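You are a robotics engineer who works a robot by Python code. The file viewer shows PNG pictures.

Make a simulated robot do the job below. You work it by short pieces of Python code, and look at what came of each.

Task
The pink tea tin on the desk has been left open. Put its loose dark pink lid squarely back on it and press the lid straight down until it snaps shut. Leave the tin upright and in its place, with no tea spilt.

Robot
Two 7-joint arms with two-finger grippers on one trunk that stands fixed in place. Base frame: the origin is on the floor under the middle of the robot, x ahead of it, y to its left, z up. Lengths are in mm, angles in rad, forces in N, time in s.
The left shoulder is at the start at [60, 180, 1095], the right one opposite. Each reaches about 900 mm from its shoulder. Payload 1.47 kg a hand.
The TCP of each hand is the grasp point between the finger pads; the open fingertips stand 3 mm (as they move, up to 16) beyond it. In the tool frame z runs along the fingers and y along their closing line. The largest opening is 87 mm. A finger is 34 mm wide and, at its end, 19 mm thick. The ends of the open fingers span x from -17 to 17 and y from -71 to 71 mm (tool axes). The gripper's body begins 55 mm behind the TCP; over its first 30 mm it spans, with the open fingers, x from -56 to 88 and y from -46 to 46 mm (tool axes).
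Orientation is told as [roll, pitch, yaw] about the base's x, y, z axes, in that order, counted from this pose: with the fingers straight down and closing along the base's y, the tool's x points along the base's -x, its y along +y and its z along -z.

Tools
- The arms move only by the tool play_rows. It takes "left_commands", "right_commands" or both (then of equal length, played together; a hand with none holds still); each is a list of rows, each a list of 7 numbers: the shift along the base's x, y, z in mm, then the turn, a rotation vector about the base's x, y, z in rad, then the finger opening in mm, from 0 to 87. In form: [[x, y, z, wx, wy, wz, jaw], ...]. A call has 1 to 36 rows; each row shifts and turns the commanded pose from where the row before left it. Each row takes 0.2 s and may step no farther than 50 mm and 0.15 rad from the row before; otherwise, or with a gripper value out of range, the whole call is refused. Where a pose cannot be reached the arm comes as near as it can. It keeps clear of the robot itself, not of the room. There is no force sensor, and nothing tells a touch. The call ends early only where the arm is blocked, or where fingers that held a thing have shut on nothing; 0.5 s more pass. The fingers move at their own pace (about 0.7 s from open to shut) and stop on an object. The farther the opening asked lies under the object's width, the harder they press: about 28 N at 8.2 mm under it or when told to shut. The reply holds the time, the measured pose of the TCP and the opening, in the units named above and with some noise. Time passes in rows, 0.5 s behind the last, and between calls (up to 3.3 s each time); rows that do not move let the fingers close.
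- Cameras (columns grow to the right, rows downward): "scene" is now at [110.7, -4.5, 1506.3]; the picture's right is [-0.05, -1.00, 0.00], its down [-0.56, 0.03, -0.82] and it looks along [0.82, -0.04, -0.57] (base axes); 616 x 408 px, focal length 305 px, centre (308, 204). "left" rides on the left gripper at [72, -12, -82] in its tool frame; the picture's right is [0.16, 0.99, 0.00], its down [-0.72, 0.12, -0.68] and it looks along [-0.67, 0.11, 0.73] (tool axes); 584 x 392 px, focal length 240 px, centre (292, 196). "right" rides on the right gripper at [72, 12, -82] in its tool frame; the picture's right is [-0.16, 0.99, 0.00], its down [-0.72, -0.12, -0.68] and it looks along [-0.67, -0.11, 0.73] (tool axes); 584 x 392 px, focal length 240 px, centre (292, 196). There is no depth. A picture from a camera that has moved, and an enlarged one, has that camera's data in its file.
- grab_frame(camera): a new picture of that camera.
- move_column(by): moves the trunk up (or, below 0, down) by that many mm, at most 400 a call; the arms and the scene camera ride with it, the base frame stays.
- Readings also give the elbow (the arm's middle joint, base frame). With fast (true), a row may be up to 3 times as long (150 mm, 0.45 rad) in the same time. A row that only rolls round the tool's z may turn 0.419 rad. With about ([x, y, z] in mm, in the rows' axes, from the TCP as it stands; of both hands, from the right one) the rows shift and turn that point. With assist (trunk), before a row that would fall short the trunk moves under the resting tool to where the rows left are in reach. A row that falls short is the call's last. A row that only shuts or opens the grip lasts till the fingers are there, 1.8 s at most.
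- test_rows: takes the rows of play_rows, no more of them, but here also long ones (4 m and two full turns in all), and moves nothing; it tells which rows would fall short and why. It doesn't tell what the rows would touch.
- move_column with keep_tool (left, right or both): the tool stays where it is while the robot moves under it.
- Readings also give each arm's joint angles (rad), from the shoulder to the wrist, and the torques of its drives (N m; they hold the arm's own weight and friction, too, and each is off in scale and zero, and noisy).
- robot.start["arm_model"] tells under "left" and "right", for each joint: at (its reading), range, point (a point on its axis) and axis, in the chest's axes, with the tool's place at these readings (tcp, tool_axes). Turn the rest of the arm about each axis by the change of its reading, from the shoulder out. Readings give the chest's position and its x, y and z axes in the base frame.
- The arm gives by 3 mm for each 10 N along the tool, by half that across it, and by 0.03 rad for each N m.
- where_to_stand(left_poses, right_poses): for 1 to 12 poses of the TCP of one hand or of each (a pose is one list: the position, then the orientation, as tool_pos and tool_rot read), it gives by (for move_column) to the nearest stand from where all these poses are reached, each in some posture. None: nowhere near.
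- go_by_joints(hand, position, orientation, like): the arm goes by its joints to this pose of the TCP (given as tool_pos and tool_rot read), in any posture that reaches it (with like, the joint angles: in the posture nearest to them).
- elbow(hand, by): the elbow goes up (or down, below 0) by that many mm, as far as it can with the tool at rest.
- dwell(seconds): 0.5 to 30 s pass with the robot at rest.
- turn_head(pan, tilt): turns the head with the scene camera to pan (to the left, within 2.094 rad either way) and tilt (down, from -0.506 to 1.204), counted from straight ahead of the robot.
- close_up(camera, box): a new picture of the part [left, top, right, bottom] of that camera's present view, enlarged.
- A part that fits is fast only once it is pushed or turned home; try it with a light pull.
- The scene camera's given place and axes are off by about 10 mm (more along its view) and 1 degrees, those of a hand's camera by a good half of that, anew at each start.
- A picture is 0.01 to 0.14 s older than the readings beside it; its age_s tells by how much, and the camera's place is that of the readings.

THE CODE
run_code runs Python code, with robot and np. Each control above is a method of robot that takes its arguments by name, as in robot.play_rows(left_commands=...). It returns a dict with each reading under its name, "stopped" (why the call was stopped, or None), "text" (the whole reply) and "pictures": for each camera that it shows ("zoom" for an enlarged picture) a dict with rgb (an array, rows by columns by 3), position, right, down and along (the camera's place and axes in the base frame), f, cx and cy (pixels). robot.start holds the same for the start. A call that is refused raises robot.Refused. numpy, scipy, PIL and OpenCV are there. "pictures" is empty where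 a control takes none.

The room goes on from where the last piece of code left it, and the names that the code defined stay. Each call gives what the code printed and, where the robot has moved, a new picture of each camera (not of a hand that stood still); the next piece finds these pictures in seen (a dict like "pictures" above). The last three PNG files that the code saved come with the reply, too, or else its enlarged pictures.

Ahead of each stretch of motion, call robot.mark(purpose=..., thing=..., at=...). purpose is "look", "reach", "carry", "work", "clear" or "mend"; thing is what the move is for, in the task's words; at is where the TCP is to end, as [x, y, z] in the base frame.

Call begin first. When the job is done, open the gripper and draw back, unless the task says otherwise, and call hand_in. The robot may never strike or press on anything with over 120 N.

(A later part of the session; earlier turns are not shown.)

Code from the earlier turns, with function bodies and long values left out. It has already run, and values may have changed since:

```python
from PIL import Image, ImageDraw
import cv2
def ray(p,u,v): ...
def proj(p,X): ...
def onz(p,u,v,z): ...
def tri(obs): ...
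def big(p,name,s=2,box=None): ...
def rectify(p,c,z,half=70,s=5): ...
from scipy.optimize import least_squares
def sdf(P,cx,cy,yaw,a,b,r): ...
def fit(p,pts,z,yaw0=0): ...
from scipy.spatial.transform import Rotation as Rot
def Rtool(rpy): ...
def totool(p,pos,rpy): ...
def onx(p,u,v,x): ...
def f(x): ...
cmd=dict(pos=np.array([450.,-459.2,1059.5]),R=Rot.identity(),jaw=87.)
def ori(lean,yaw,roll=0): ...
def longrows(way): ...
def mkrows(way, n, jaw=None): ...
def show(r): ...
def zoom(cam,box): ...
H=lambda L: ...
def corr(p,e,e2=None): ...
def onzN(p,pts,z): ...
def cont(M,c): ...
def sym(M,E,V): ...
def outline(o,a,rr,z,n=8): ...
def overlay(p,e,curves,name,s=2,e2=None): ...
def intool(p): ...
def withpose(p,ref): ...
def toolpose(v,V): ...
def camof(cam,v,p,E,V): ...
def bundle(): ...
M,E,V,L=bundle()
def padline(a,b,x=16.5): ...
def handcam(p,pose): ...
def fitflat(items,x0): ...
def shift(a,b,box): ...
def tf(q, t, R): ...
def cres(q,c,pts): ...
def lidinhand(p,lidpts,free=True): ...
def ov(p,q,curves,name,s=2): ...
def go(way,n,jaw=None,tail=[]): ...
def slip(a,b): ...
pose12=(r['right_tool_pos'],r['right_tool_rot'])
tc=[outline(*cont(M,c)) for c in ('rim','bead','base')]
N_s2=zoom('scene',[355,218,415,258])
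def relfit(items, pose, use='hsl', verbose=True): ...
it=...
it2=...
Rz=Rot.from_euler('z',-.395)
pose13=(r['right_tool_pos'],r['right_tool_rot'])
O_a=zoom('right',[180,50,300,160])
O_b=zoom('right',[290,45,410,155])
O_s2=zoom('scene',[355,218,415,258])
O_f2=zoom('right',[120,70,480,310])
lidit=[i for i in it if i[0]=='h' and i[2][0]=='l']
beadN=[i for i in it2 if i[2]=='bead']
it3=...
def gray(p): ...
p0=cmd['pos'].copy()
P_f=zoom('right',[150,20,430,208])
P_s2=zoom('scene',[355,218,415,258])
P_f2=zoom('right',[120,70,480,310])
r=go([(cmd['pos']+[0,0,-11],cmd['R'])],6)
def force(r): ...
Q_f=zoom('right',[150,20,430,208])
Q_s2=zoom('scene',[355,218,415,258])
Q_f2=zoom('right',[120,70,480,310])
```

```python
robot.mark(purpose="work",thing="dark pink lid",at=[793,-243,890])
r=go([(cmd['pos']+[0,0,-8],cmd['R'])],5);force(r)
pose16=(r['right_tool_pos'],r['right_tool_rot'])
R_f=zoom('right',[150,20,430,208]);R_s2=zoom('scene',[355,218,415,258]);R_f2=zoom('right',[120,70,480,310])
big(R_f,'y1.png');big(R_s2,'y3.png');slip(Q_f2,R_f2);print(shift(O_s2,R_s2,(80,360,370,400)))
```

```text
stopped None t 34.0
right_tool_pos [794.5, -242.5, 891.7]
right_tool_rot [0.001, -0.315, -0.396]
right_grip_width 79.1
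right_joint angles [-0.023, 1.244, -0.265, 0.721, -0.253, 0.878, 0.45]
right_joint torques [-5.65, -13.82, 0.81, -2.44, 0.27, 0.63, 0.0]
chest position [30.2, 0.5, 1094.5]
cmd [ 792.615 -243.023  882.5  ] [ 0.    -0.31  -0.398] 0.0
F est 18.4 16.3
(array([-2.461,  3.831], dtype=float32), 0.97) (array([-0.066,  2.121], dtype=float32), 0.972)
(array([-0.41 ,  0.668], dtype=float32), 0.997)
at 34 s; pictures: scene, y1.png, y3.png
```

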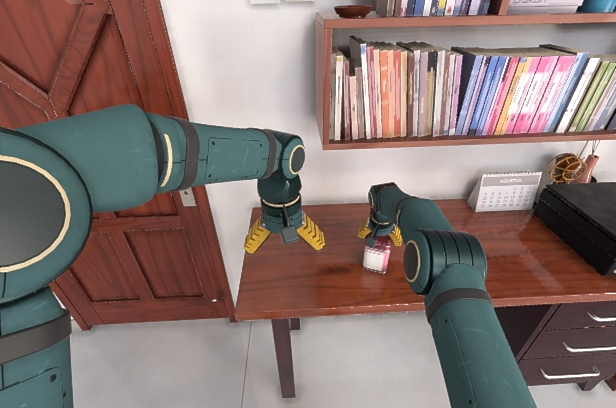

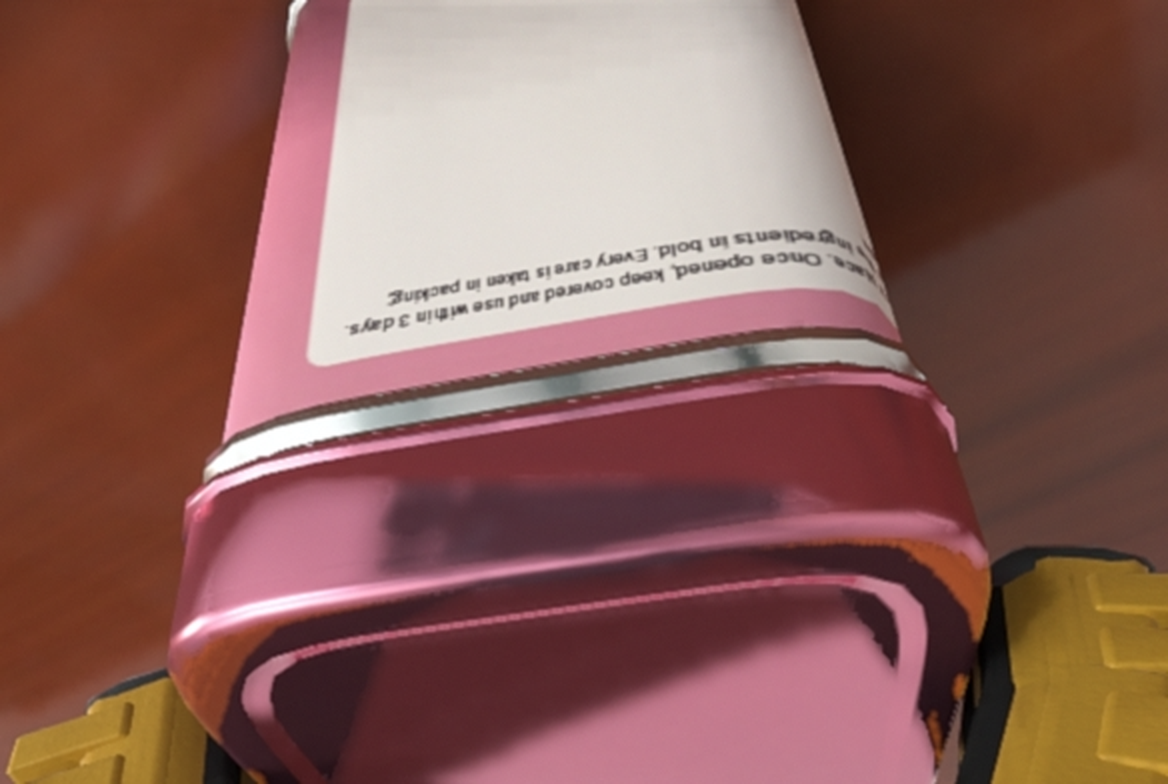

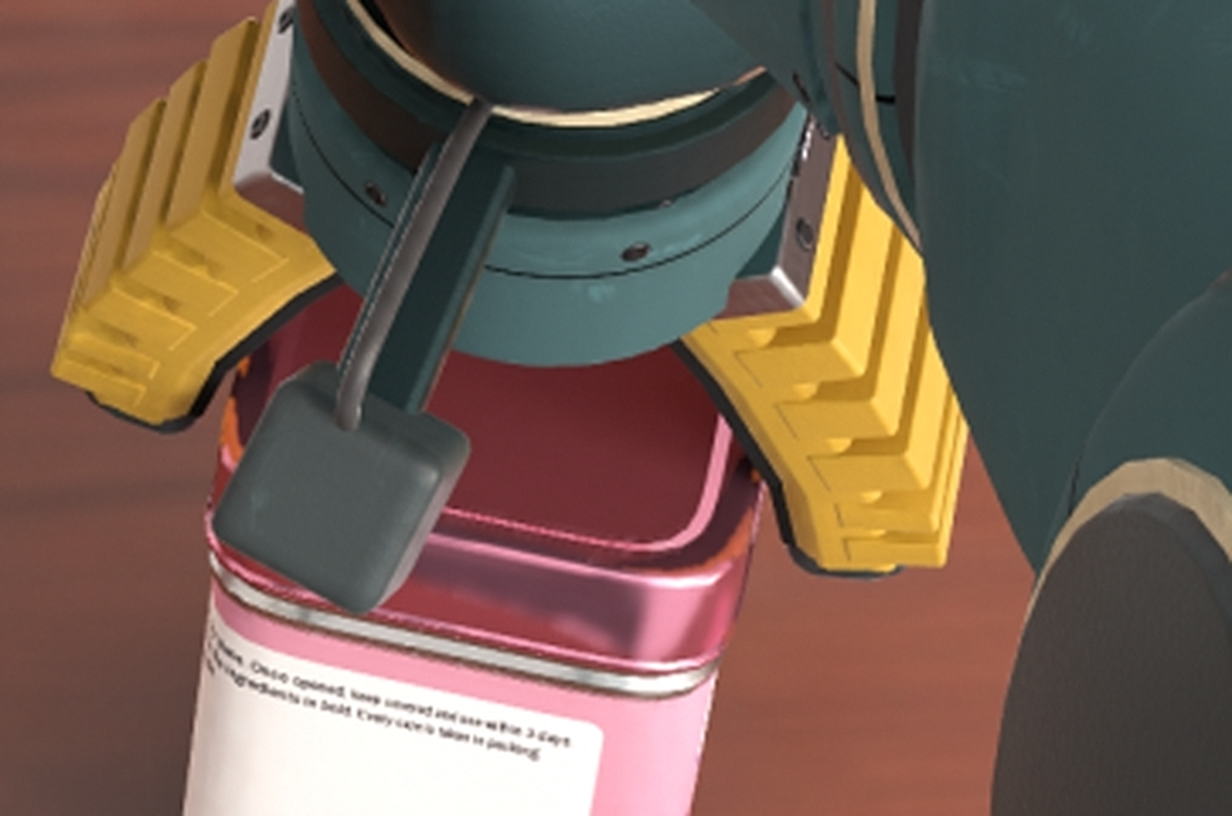

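```python
robot.mark(purpose="work",thing="dark pink lid",at=[793,-243,887])
r=go([(cmd['pos']+[0,0,-9],cmd['R'])],5);force(r)
pose17=(r['right_tool_pos'],r['right_tool_rot'])
S_f=zoom('right',[150,20,430,208]);S_s2=zoom('scene',[355,218,415,258]);S_f2=zoom('right',[120,70,480,310])
big(S_f,'z1.png');big(S_s2,'z3.png');big(S_f2,'z2.png');slip(R_f2,S_f2);print(shift(O_s2,S_s2,(80,360,370,400)))
```

```text
stopped None t 35.1
right_tool_pos [793.2, -242.4, 883.6]
right_tool_rot [0.001, -0.315, -0.395]
right_grip_width 83.3
right_joint angles [-0.017, 1.257, -0.265, 0.717, -0.253, 0.869, 0.452]
right_joint torques [-5.22, -12.46, 0.71, -1.04, 0.34, 0.77, -0.01]
chest position [29.1, 1.5, 1094.5]
cmd [ 792.615 -243.023  873.5  ] [ 0.    -0.31  -0.398] 0.0
F est 20.3 19.9
no match
(array([-0.636,  0.736], dtype=float32), 0.997)
at 35 s; pictures: scene, right, z1.png, z3.png, z2.png
```

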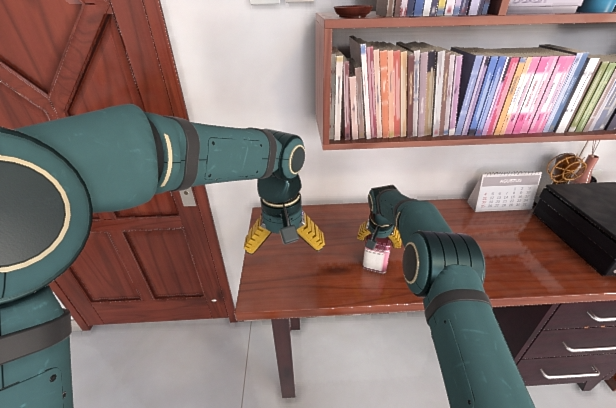

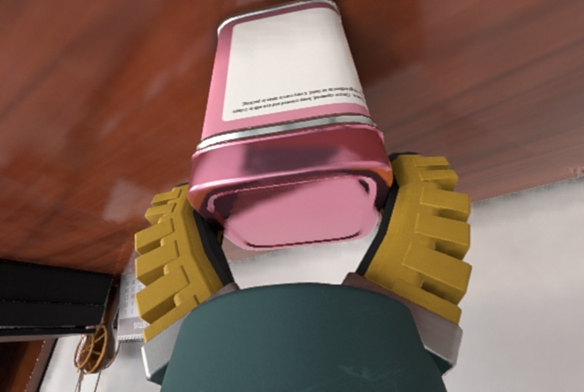

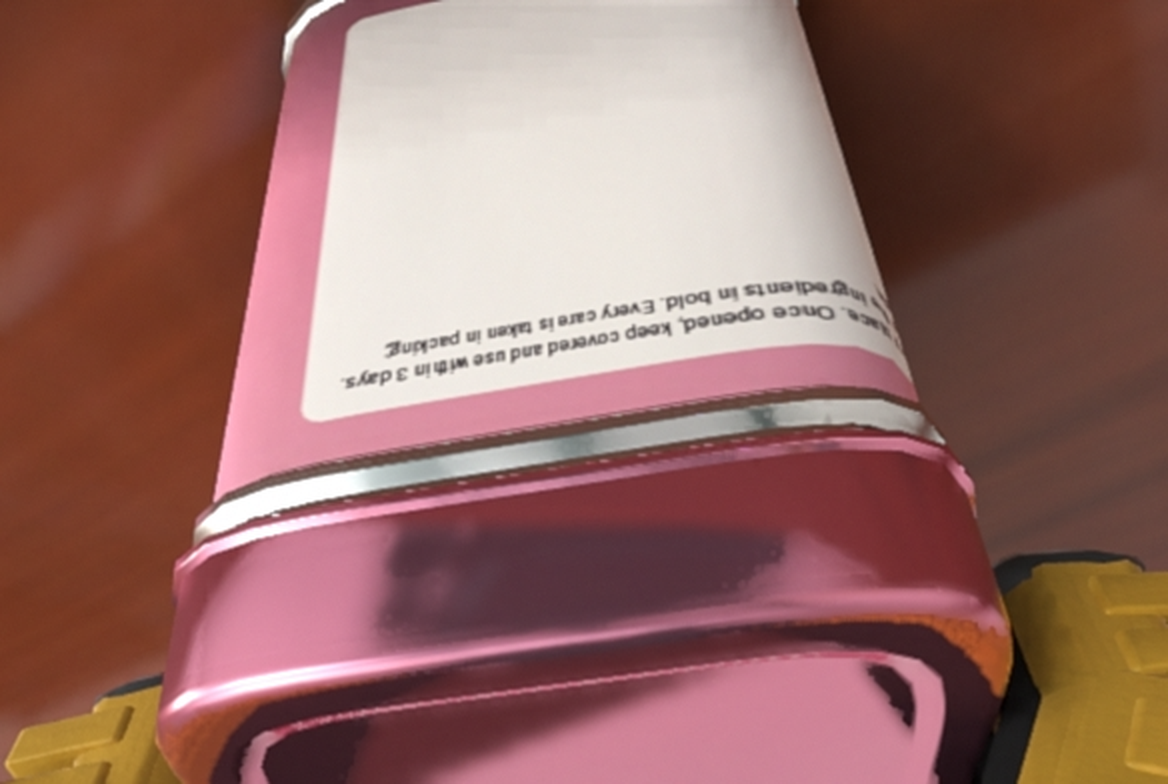

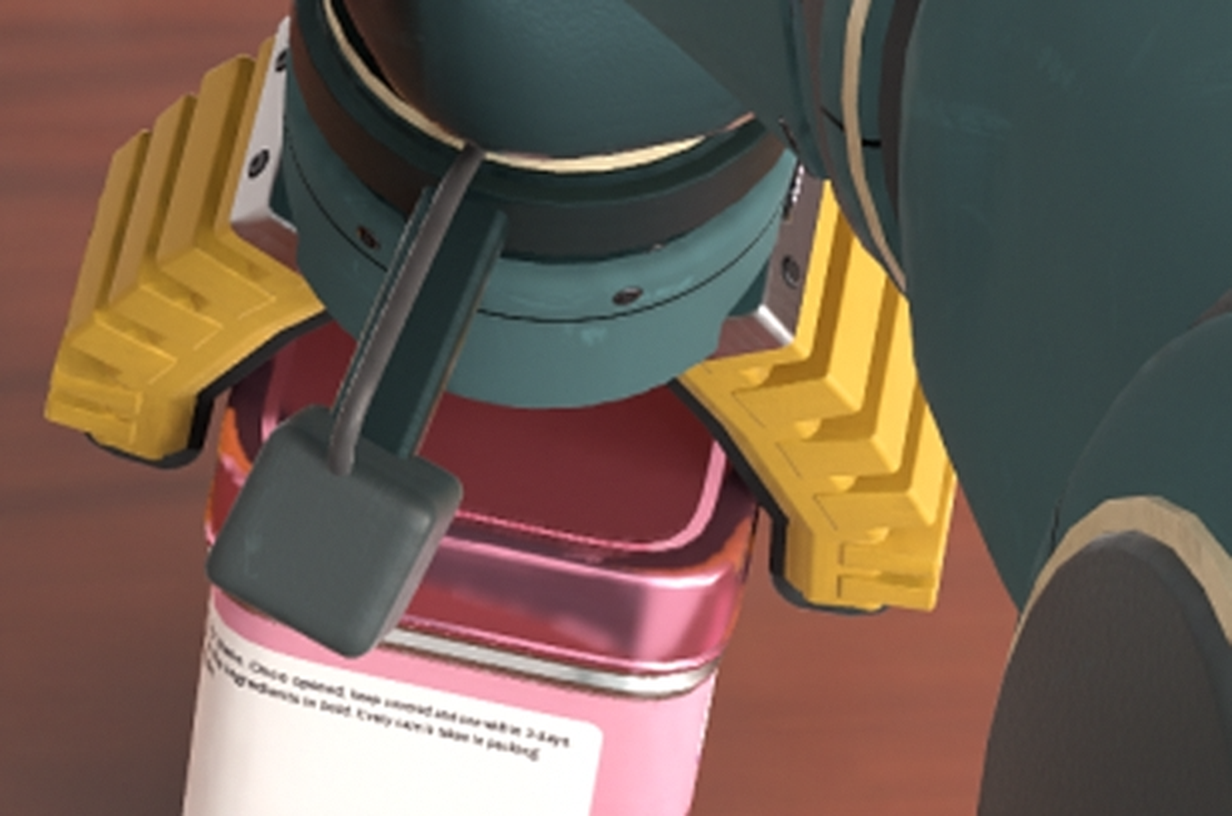

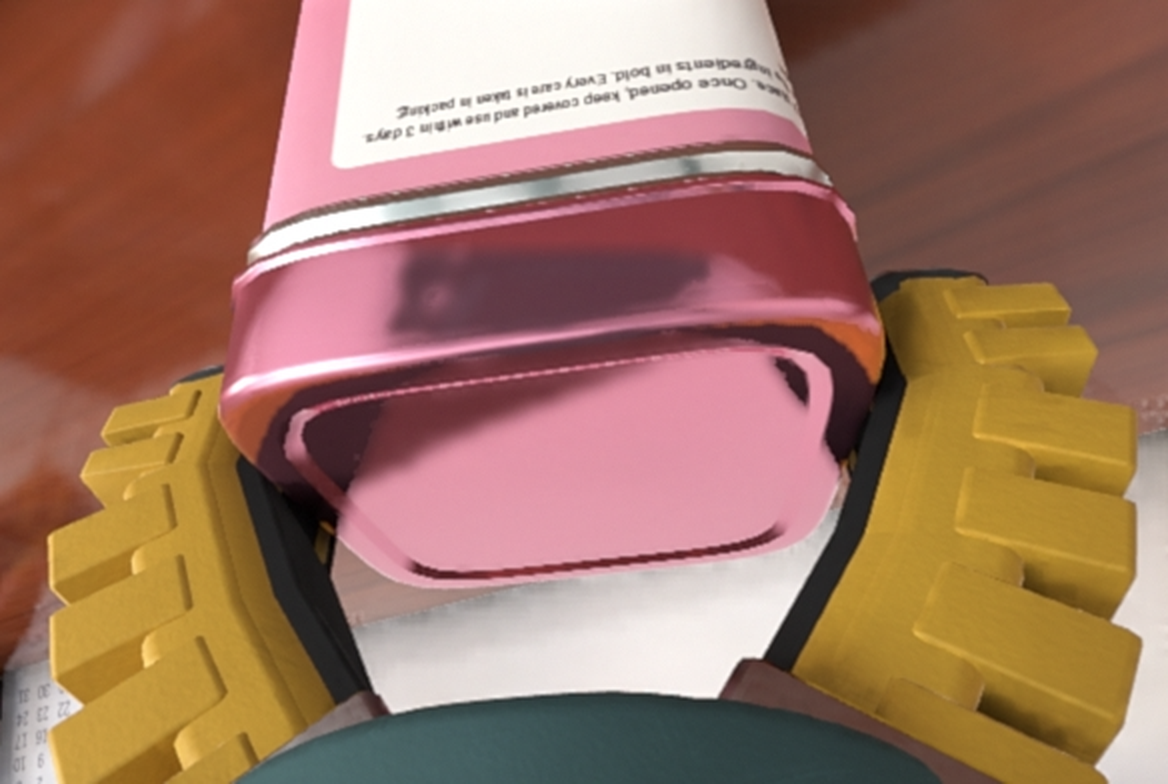

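```python
def relfit2(items,pose,use='hs'):
    def f(x):
        tt=x[:3];Rt=Rot.from_euler('z',x[3])
        tl=tt+Rt.apply(x[4:7]+[0,0,M['h_rim']]);Rl_=(Rt*Rot.from_euler('xyz',x[7:10])).as_matrix();Rt=Rt.as_matrix()
        res=[]
        for cam,p,c,pts in items:
            if cam not in use: continue
            if cam=='h': q=handcam(p,pose)
            else:
                q=camof(cam,None,p,E,V);q['position']=q['position']+x[10:13]
            res.append(cres(tf(q,*((tl,Rl_) if c[0]=='l' else (tt,Rt))),c,pts)/0.25)
        return np.r_[np.concatenate(res),x[10:13]/1.5,(x[4]-.5)/.5]
    r=least_squares(f,np.r_[790,-241.6,M['zd'],-.398,0,0,-14,0,0,0,np.zeros(3)]);x=r.x
    print(use,'tin',x[:4],'lid-rim',x[4:7],'tilt',x[7:10],'rms',round(np.std(r.fun),2));return x
it4=[('h',S_f,'bead',H([(203,528),(235,510),(300,492),(400,474),(500,458),(600,443),(700,428),(820,413),(880,414),(925,424)])),
 ('h',S_f,'lsil',H([(174,595),(176,563),(202,541),(260,522),(350,505),(450,489),(550,474),(650,460),(750,447),(830,435),(900,434),(946,447),(972,485)])),
 ('h',S_f2,'ltop',H([(262,470),(305,510),(365,565),(400,583),(450,588),(560,582),(660,571),(745,560),(795,542),(822,520)])),
 ('h',S_f2,'lin',H([(300,445),(305,422),(335,409),(325,480),(430,571),(480,572),(560,566),(660,555),(735,543),(770,532),(810,400),(806,372),(780,356),(808,430)])),
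 ('s',S_s2,'bead',H([(400,638),(480,656),(560,673),(640,687),(690,678),(716,660)])),
 ('s',S_s2,'lsil',H([(206,535),(400,622),(480,639),(560,657),(640,671),(690,666),(720,654),(735,635)]))]
relfit2(it4,pose17);relfit2(it4,pose17,'h');relfit2(it3,pose13)
```

```text
hs tin [ 788.163 -240.291  785.3     -0.397] lid-rim [  0.909   0.012 -14.922] tilt [-0.001 -0.004 -0.002] rms 0.96
h tin [ 788.049 -240.014  785.597   -0.402] lid-rim [  1.067  -0.215 -15.205] tilt [ 0.    -0.004 -0.   ] rms 1.0
hs tin [ 787.99  -241.721  787.146   -0.392] lid-rim [ 1.231 -0.7    1.466] tilt [-0.002 -0.011  0.005] rms 1.27
at 35 s; pictures: none, as the robot has not moved
```

```python
robot.mark(purpose="work",thing="dark pink lid",at=[793,-243,876])
r=go([(cmd['pos']+[0,0,-12],cmd['R'])],6);force(r)
pose18=(r['right_tool_pos'],r['right_tool_rot'])
T_s2=zoom('scene',[355,218,415,258]);T_f2=zoom('right',[120,70,480,310])
big(T_s2,'aa3.png');big(T_f2,'aa2.png');print(shift(O_s2,T_s2,(200,360,370,400)))
```

```text
stopped None t 36.4
right_tool_pos [792.9, -243.4, 881.8]
right_tool_rot [0.003, -0.317, -0.395]
right_grip_width 84.9
right_joint angles [-0.014, 1.267, -0.264, 0.703, -0.251, 0.869, 0.45]
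right_joint torques [-2.82, -2.79, 0.76, 3.61, 0.67, 1.12, 0.01]
chest position [28.0, 0.6, 1095.8]
cmd [ 792.615 -243.023  861.5  ] [ 0.    -0.31  -0.398] 0.0
F est 33.8 31.8
(array([-1.502,  1.183], dtype=float32), 0.988)
at 36 s; pictures: scene, aa3.png, aa2.png
```

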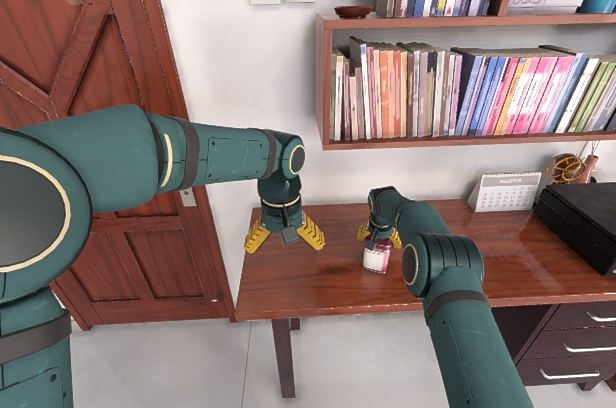

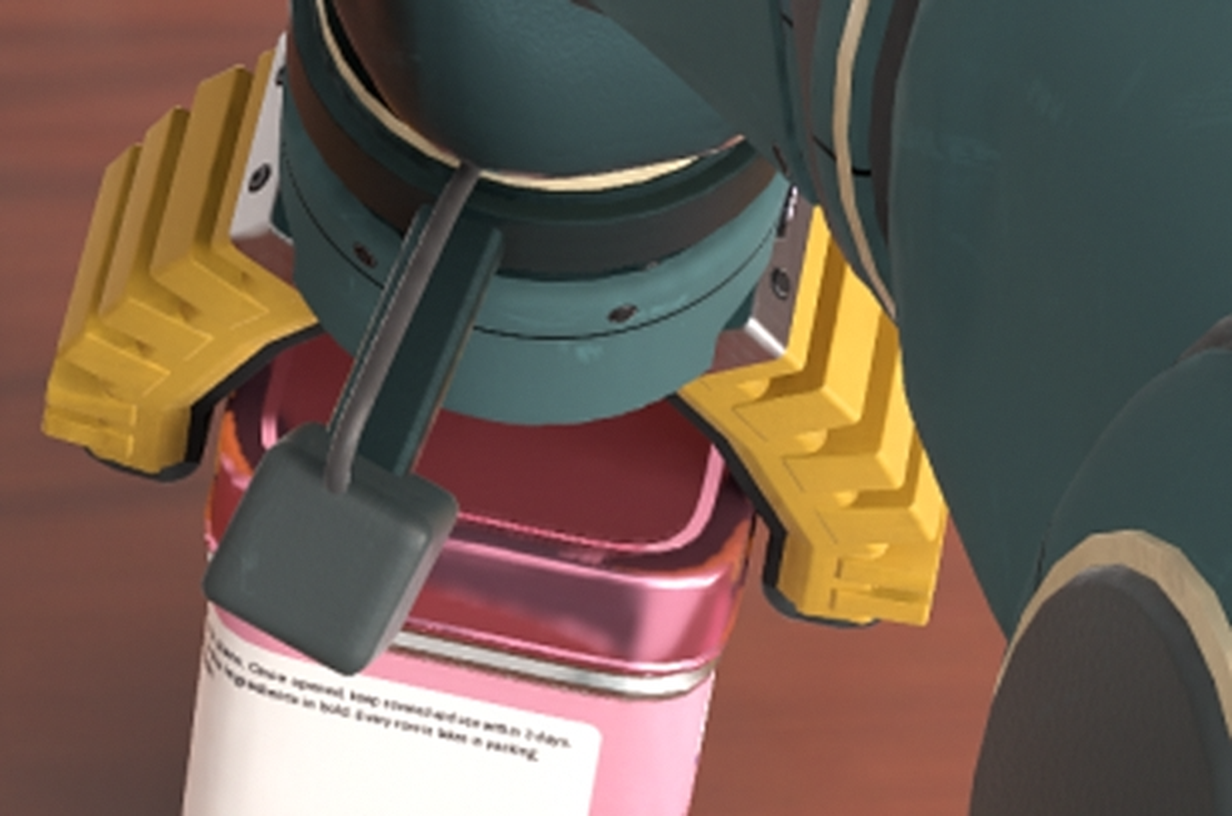

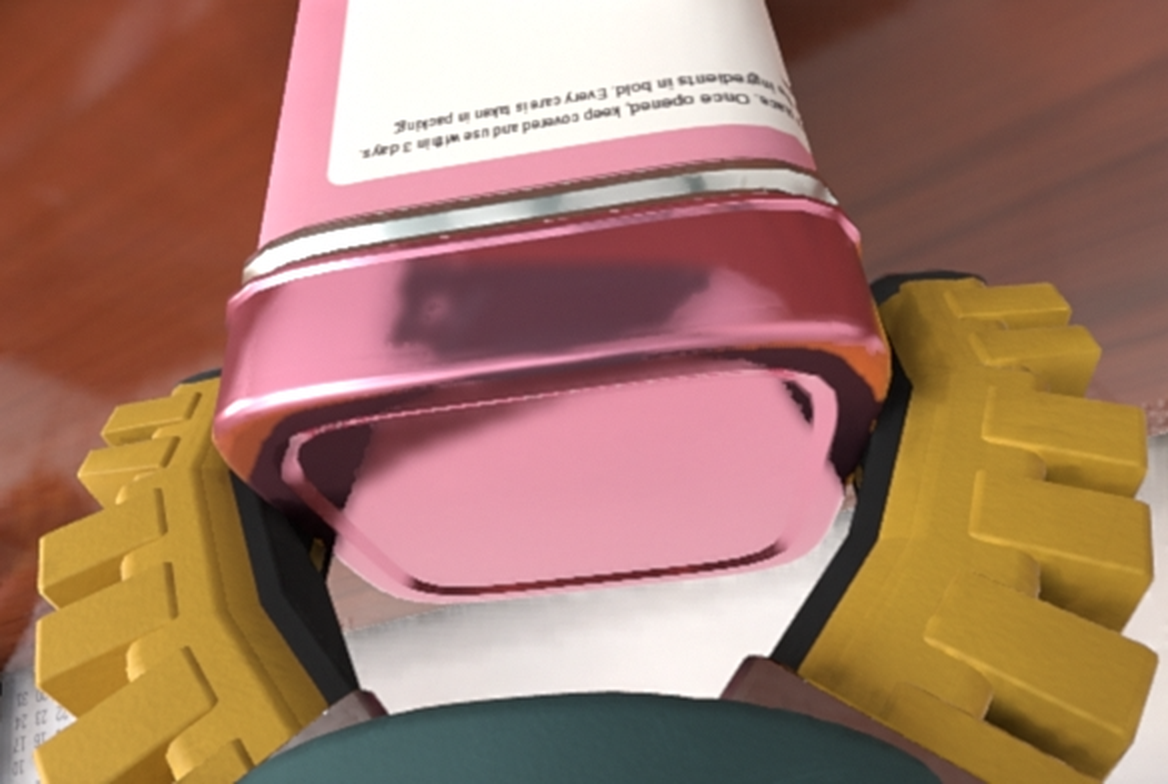

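```python
def facestrip(p,dy=(-30,-5),s=20):
    q=camof('s',None,p,E,V)
    zz=np.arange(122,70,-1/s);yy=np.arange(dy[1],dy[0],-1/s*2)
    Y,Z=np.meshgrid(yy,zz)
    X=Rot.from_euler('z',-.397).apply(np.stack([np.full(Y.size,-36.2),Y.ravel(),Z.ravel()],1))+[789.2,-241.6,M['zd']]
    uv=proj(q,X).reshape(*Y.shape,2).astype(np.float32)
    return cv2.remap(np.asarray(p['rgb']).astype(np.uint8),uv[...,0]-.5,uv[...,1]-.5,cv2.INTER_CUBIC)
def vshift(a,b,r0,r1,m=160):
    A=a.astype(float).mean(1);B=b.astype(float).mean(1);A=np.gradient(A,axis=0);B=np.gradient(B,axis=0)
    ks=[k for k in range(-m,m) if r0+k>=0 and r1+k<len(B)]
    return ks[int(np.argmin([((A[r0:r1]-B[r0+k:r1+k])**2).sum() for k in ks]))]/20
strips=[facestrip(p) for p in (N_s2,O_s2,P_s2,Q_s2,R_s2,S_s2,T_s2)]
Image.fromarray(np.hstack(strips)).save('ab.png')
for n,s in zip('QRST',strips[3:]): print(n,'lid',vshift(strips[4],s,60,260,40),'tin',vshift(strips[4],s,640,900,40))
```

```text
Q lid -0.95 tin -0.15
R lid 0.0 tin 0.0
S lid 0.05 tin 0.05
T lid 0.3 tin 0.25
at 36 s; pictures: ab.png
```

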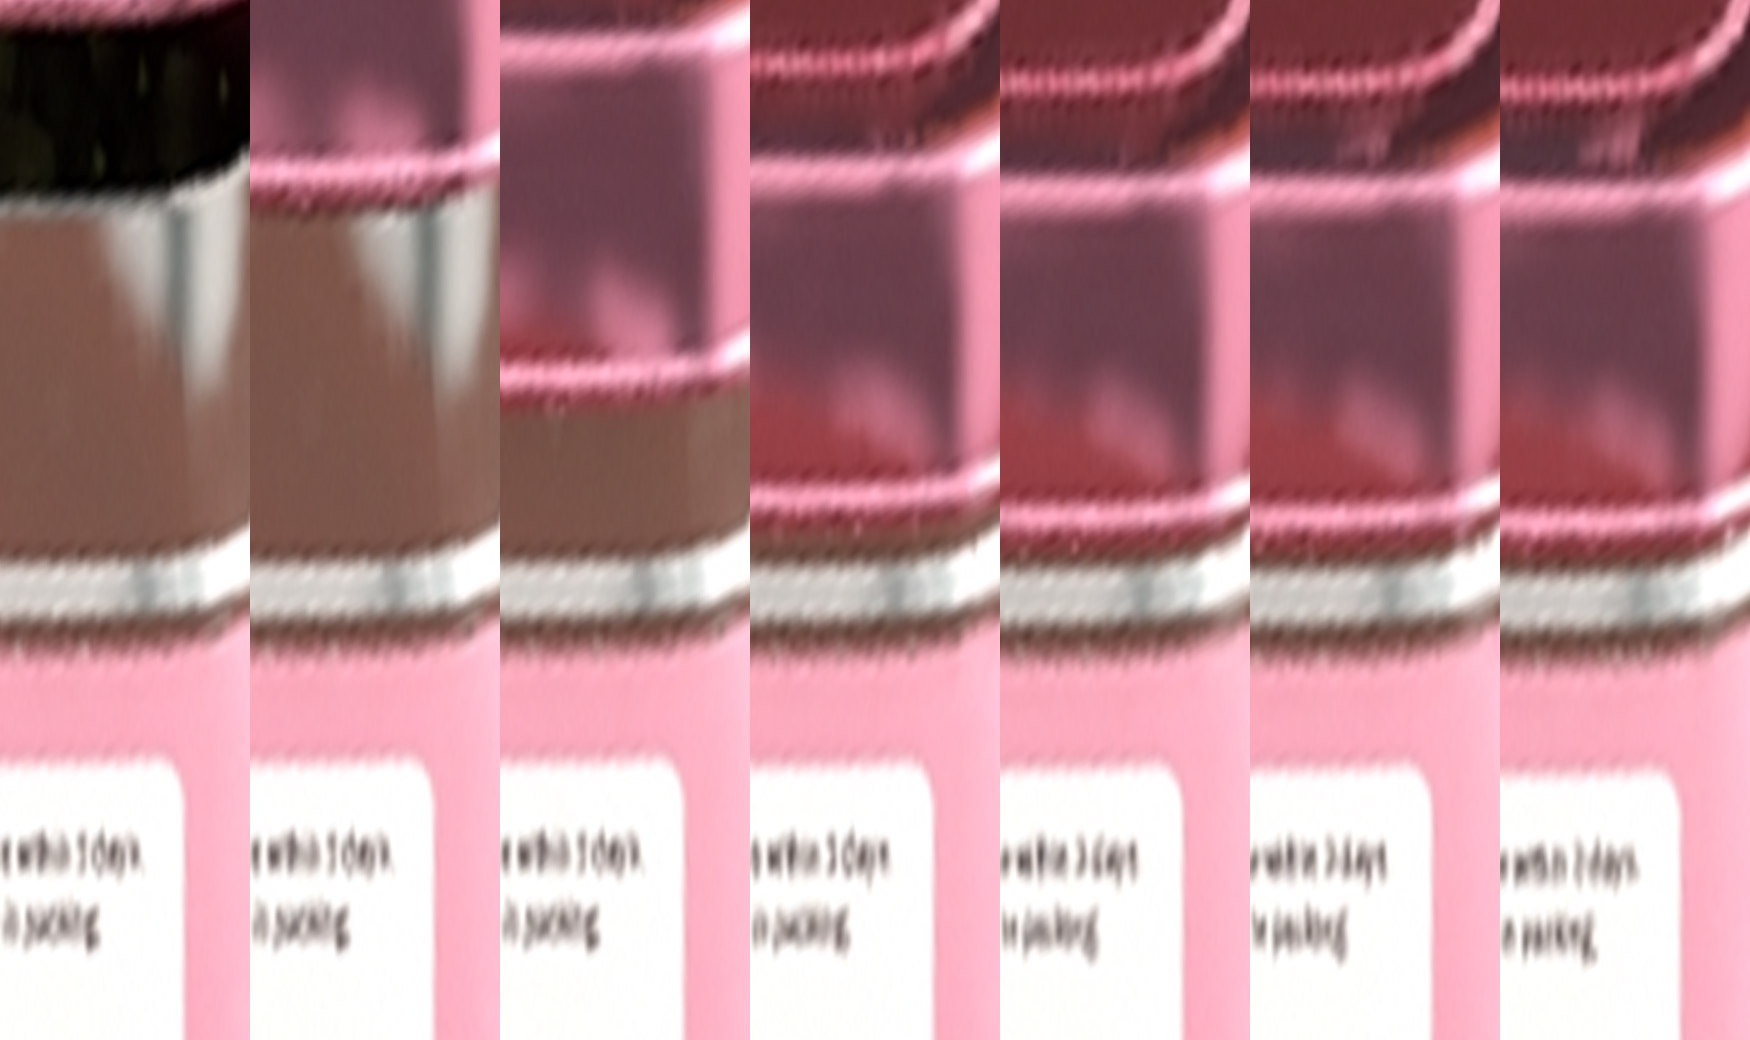

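```python
robot.mark(purpose="work",thing="dark pink lid",at=[793,-243,894])
r=go([(np.r_[cmd['pos'][:2],889.5],cmd['R'])],6);force(r)
pose19=(r['right_tool_pos'],r['right_tool_rot'])
U_s2=zoom('scene',[355,218,415,258]);U_f2=zoom('right',[120,70,480,310])
big(U_s2,'ac3.png');big(U_f2,'ac2.png')
s=facestrip(U_s2);print('lid',vshift(strips[4],s,120,260,119),'tin',vshift(strips[4],s,640,900,119))
```

```text
stopped None t 38.1
right_tool_pos [792.8, -242.7, 888.7]
right_tool_rot [-0.005, -0.308, -0.395]
right_grip_width 82.6
right_joint angles [-0.024, 1.243, -0.269, 0.735, -0.253, 0.873, 0.454]
right_joint torques [-10.81, -28.25, 0.95, -9.88, -0.15, -0.35, 0.09]
chest position [30.7, -0.4, 1095.2]
cmd [ 792.615 -243.023  889.5  ] [ 0.    -0.31  -0.398] 0.0
F est -1.6 -2.8
lid -2.85 tin -1.7
at 38 s; pictures: scene, right, ac3.png, ac2.png
```

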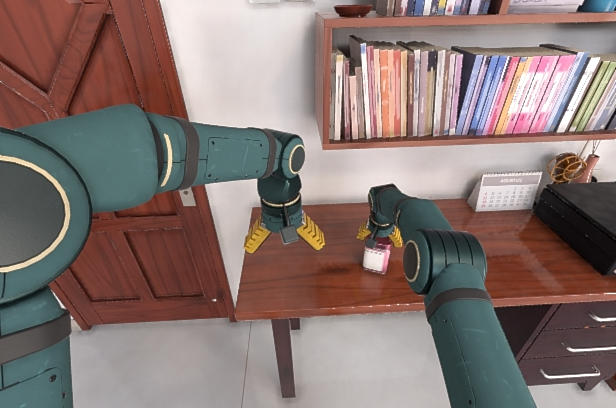

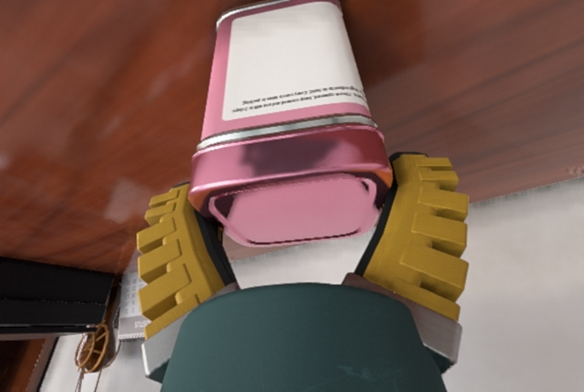

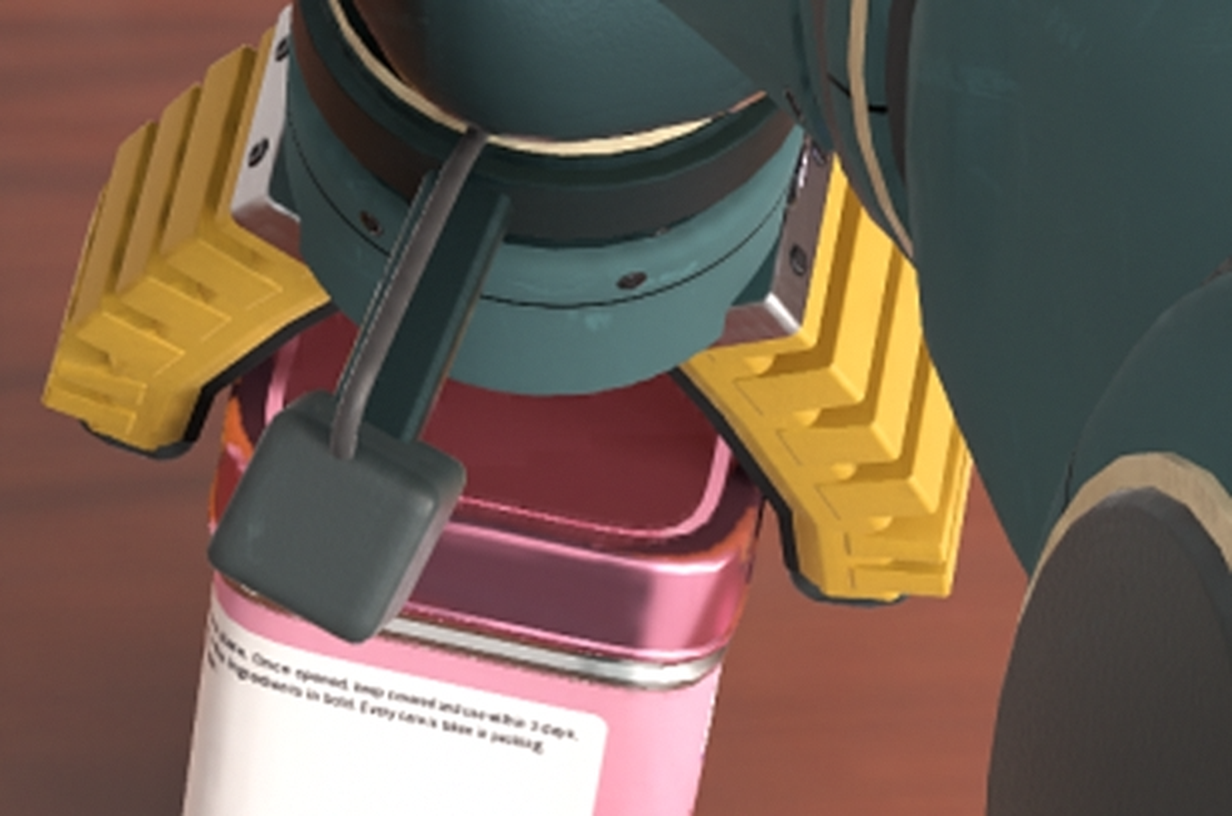

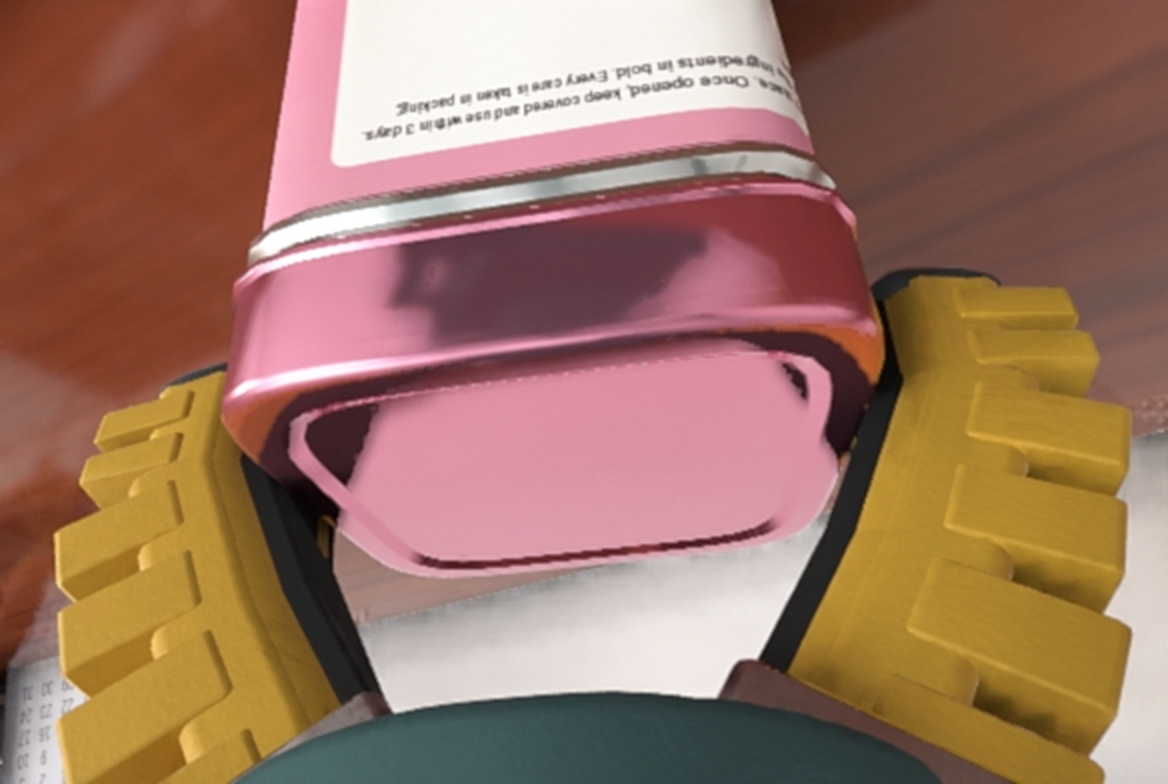

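```python
Image.fromarray(np.hstack(strips[3:]+[s])).save('ad1.png')
U_s=zoom('scene',[355,222,435,282]);ov(U_s,camof('s',None,U_s,E,V),tc[2:],'ad2.png')
U_f=zoom('right',[150,20,430,208]);big(U_f,'ad3.png')
for box in ((160,150,400,205),(120,215,300,262),(100,255,200,330),(400,170,490,260)):
    try: print(box,shift(S_f,U_f,box))
    except Exception: print(box,'none')
```

```text
(160, 150, 400, 205) (array([ 0.328, -1.338], dtype=float32), 0.929)
(120, 215, 300, 262) (array([-0.473,  0.93 ], dtype=float32), 0.942)
(100, 255, 200, 330) (array([-2.389,  1.831], dtype=float32), 0.901)
(400, 170, 490, 260) (array([1.166, 1.115], dtype=float32), 0.97)
at 38 s; pictures: ad1.png, ad2.png, ad3.png
```

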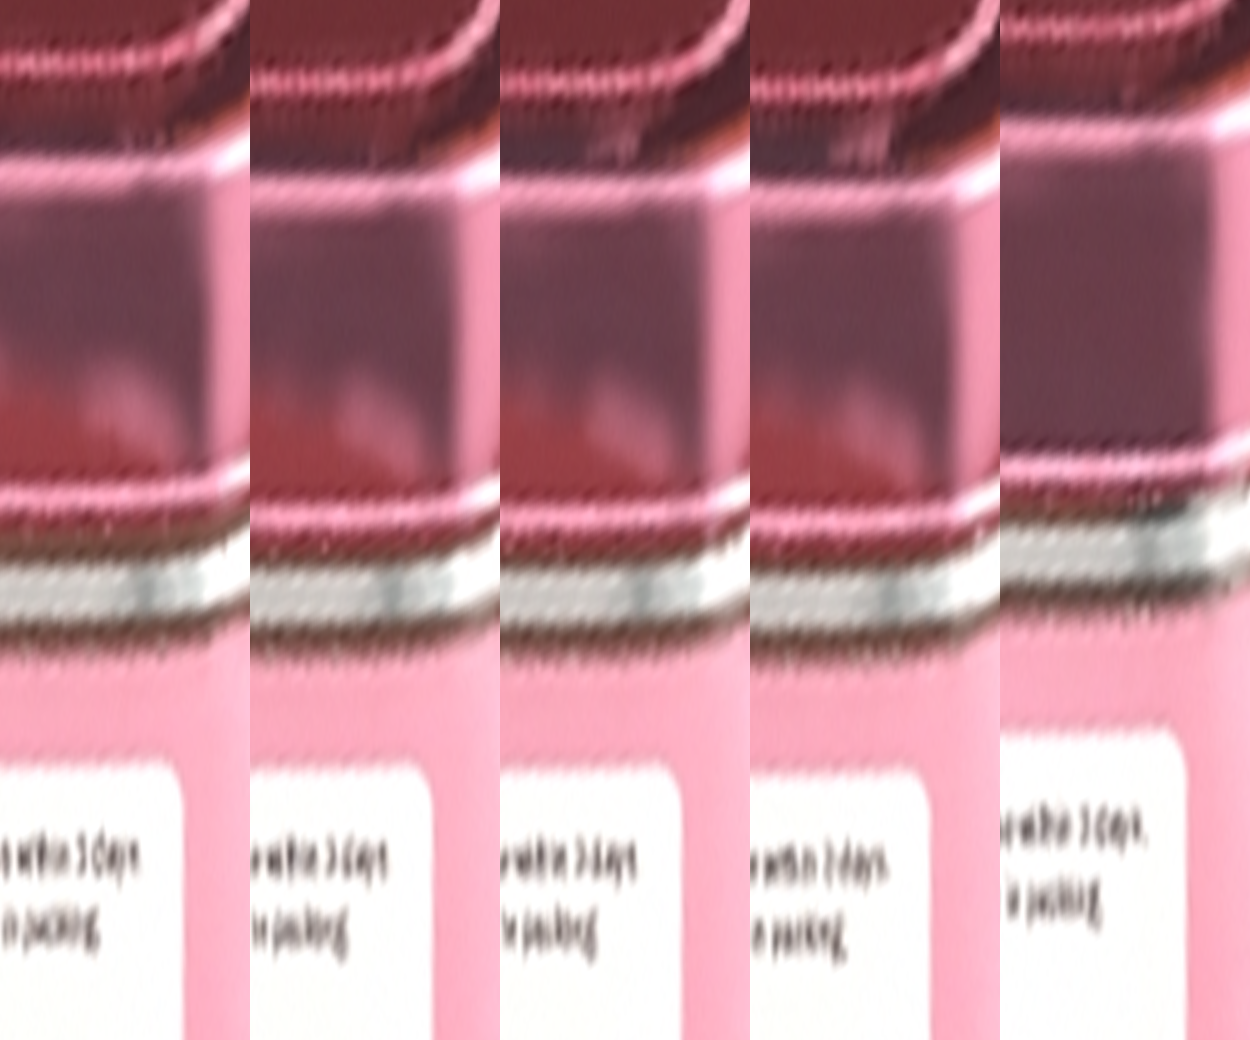

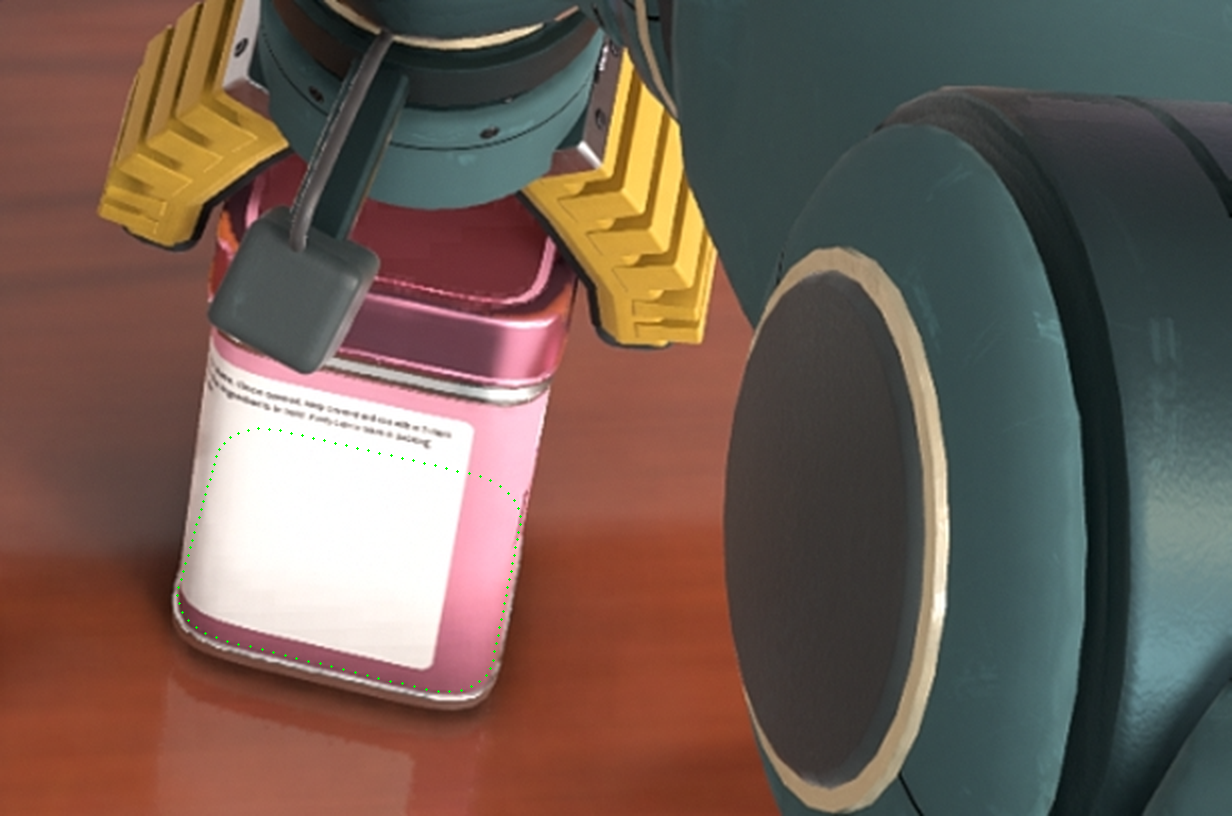

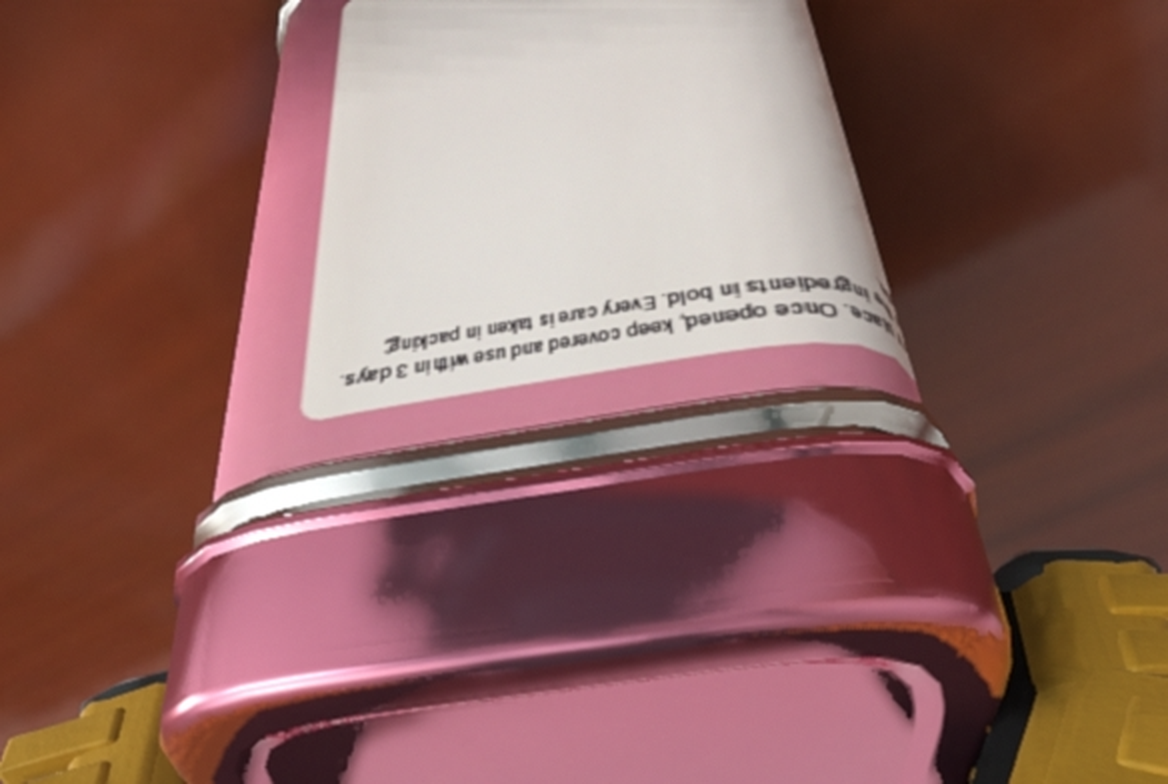

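```python
tg=cmd['pos']+Rz.apply([-4,0,-5])
robot.mark(purpose="carry",thing="pink tea tin",at=[float(v) for v in tg])
r=go([(tg,cmd['R'])],4);force(r)
V_s=zoom('scene',[355,222,435,282]);ov(V_s,camof('s',None,V_s,E,V),tc[1:],'ae2.png')
V_f2=zoom('right',[120,70,480,310]);big(V_f2,'ae3.png')
```

```text
stopped None t 39.0
right_tool_pos [789.7, -240.7, 886.2]
right_tool_rot [-0.001, -0.31, -0.394]
right_grip_width 82.6
right_joint angles [-0.031, 1.23, -0.274, 0.771, -0.255, 0.848, 0.463]
right_joint torques [-9.2, -24.54, 0.33, -7.5, -0.18, -0.24, 0.07]
chest position [28.6, 1.4, 1095.6]
cmd [ 788.923 -241.484  884.5  ] [ 0.    -0.31  -0.398] 0.0
F est 3.6 3.3
at 39 s; pictures: scene, right, ae2.png, ae3.png
```

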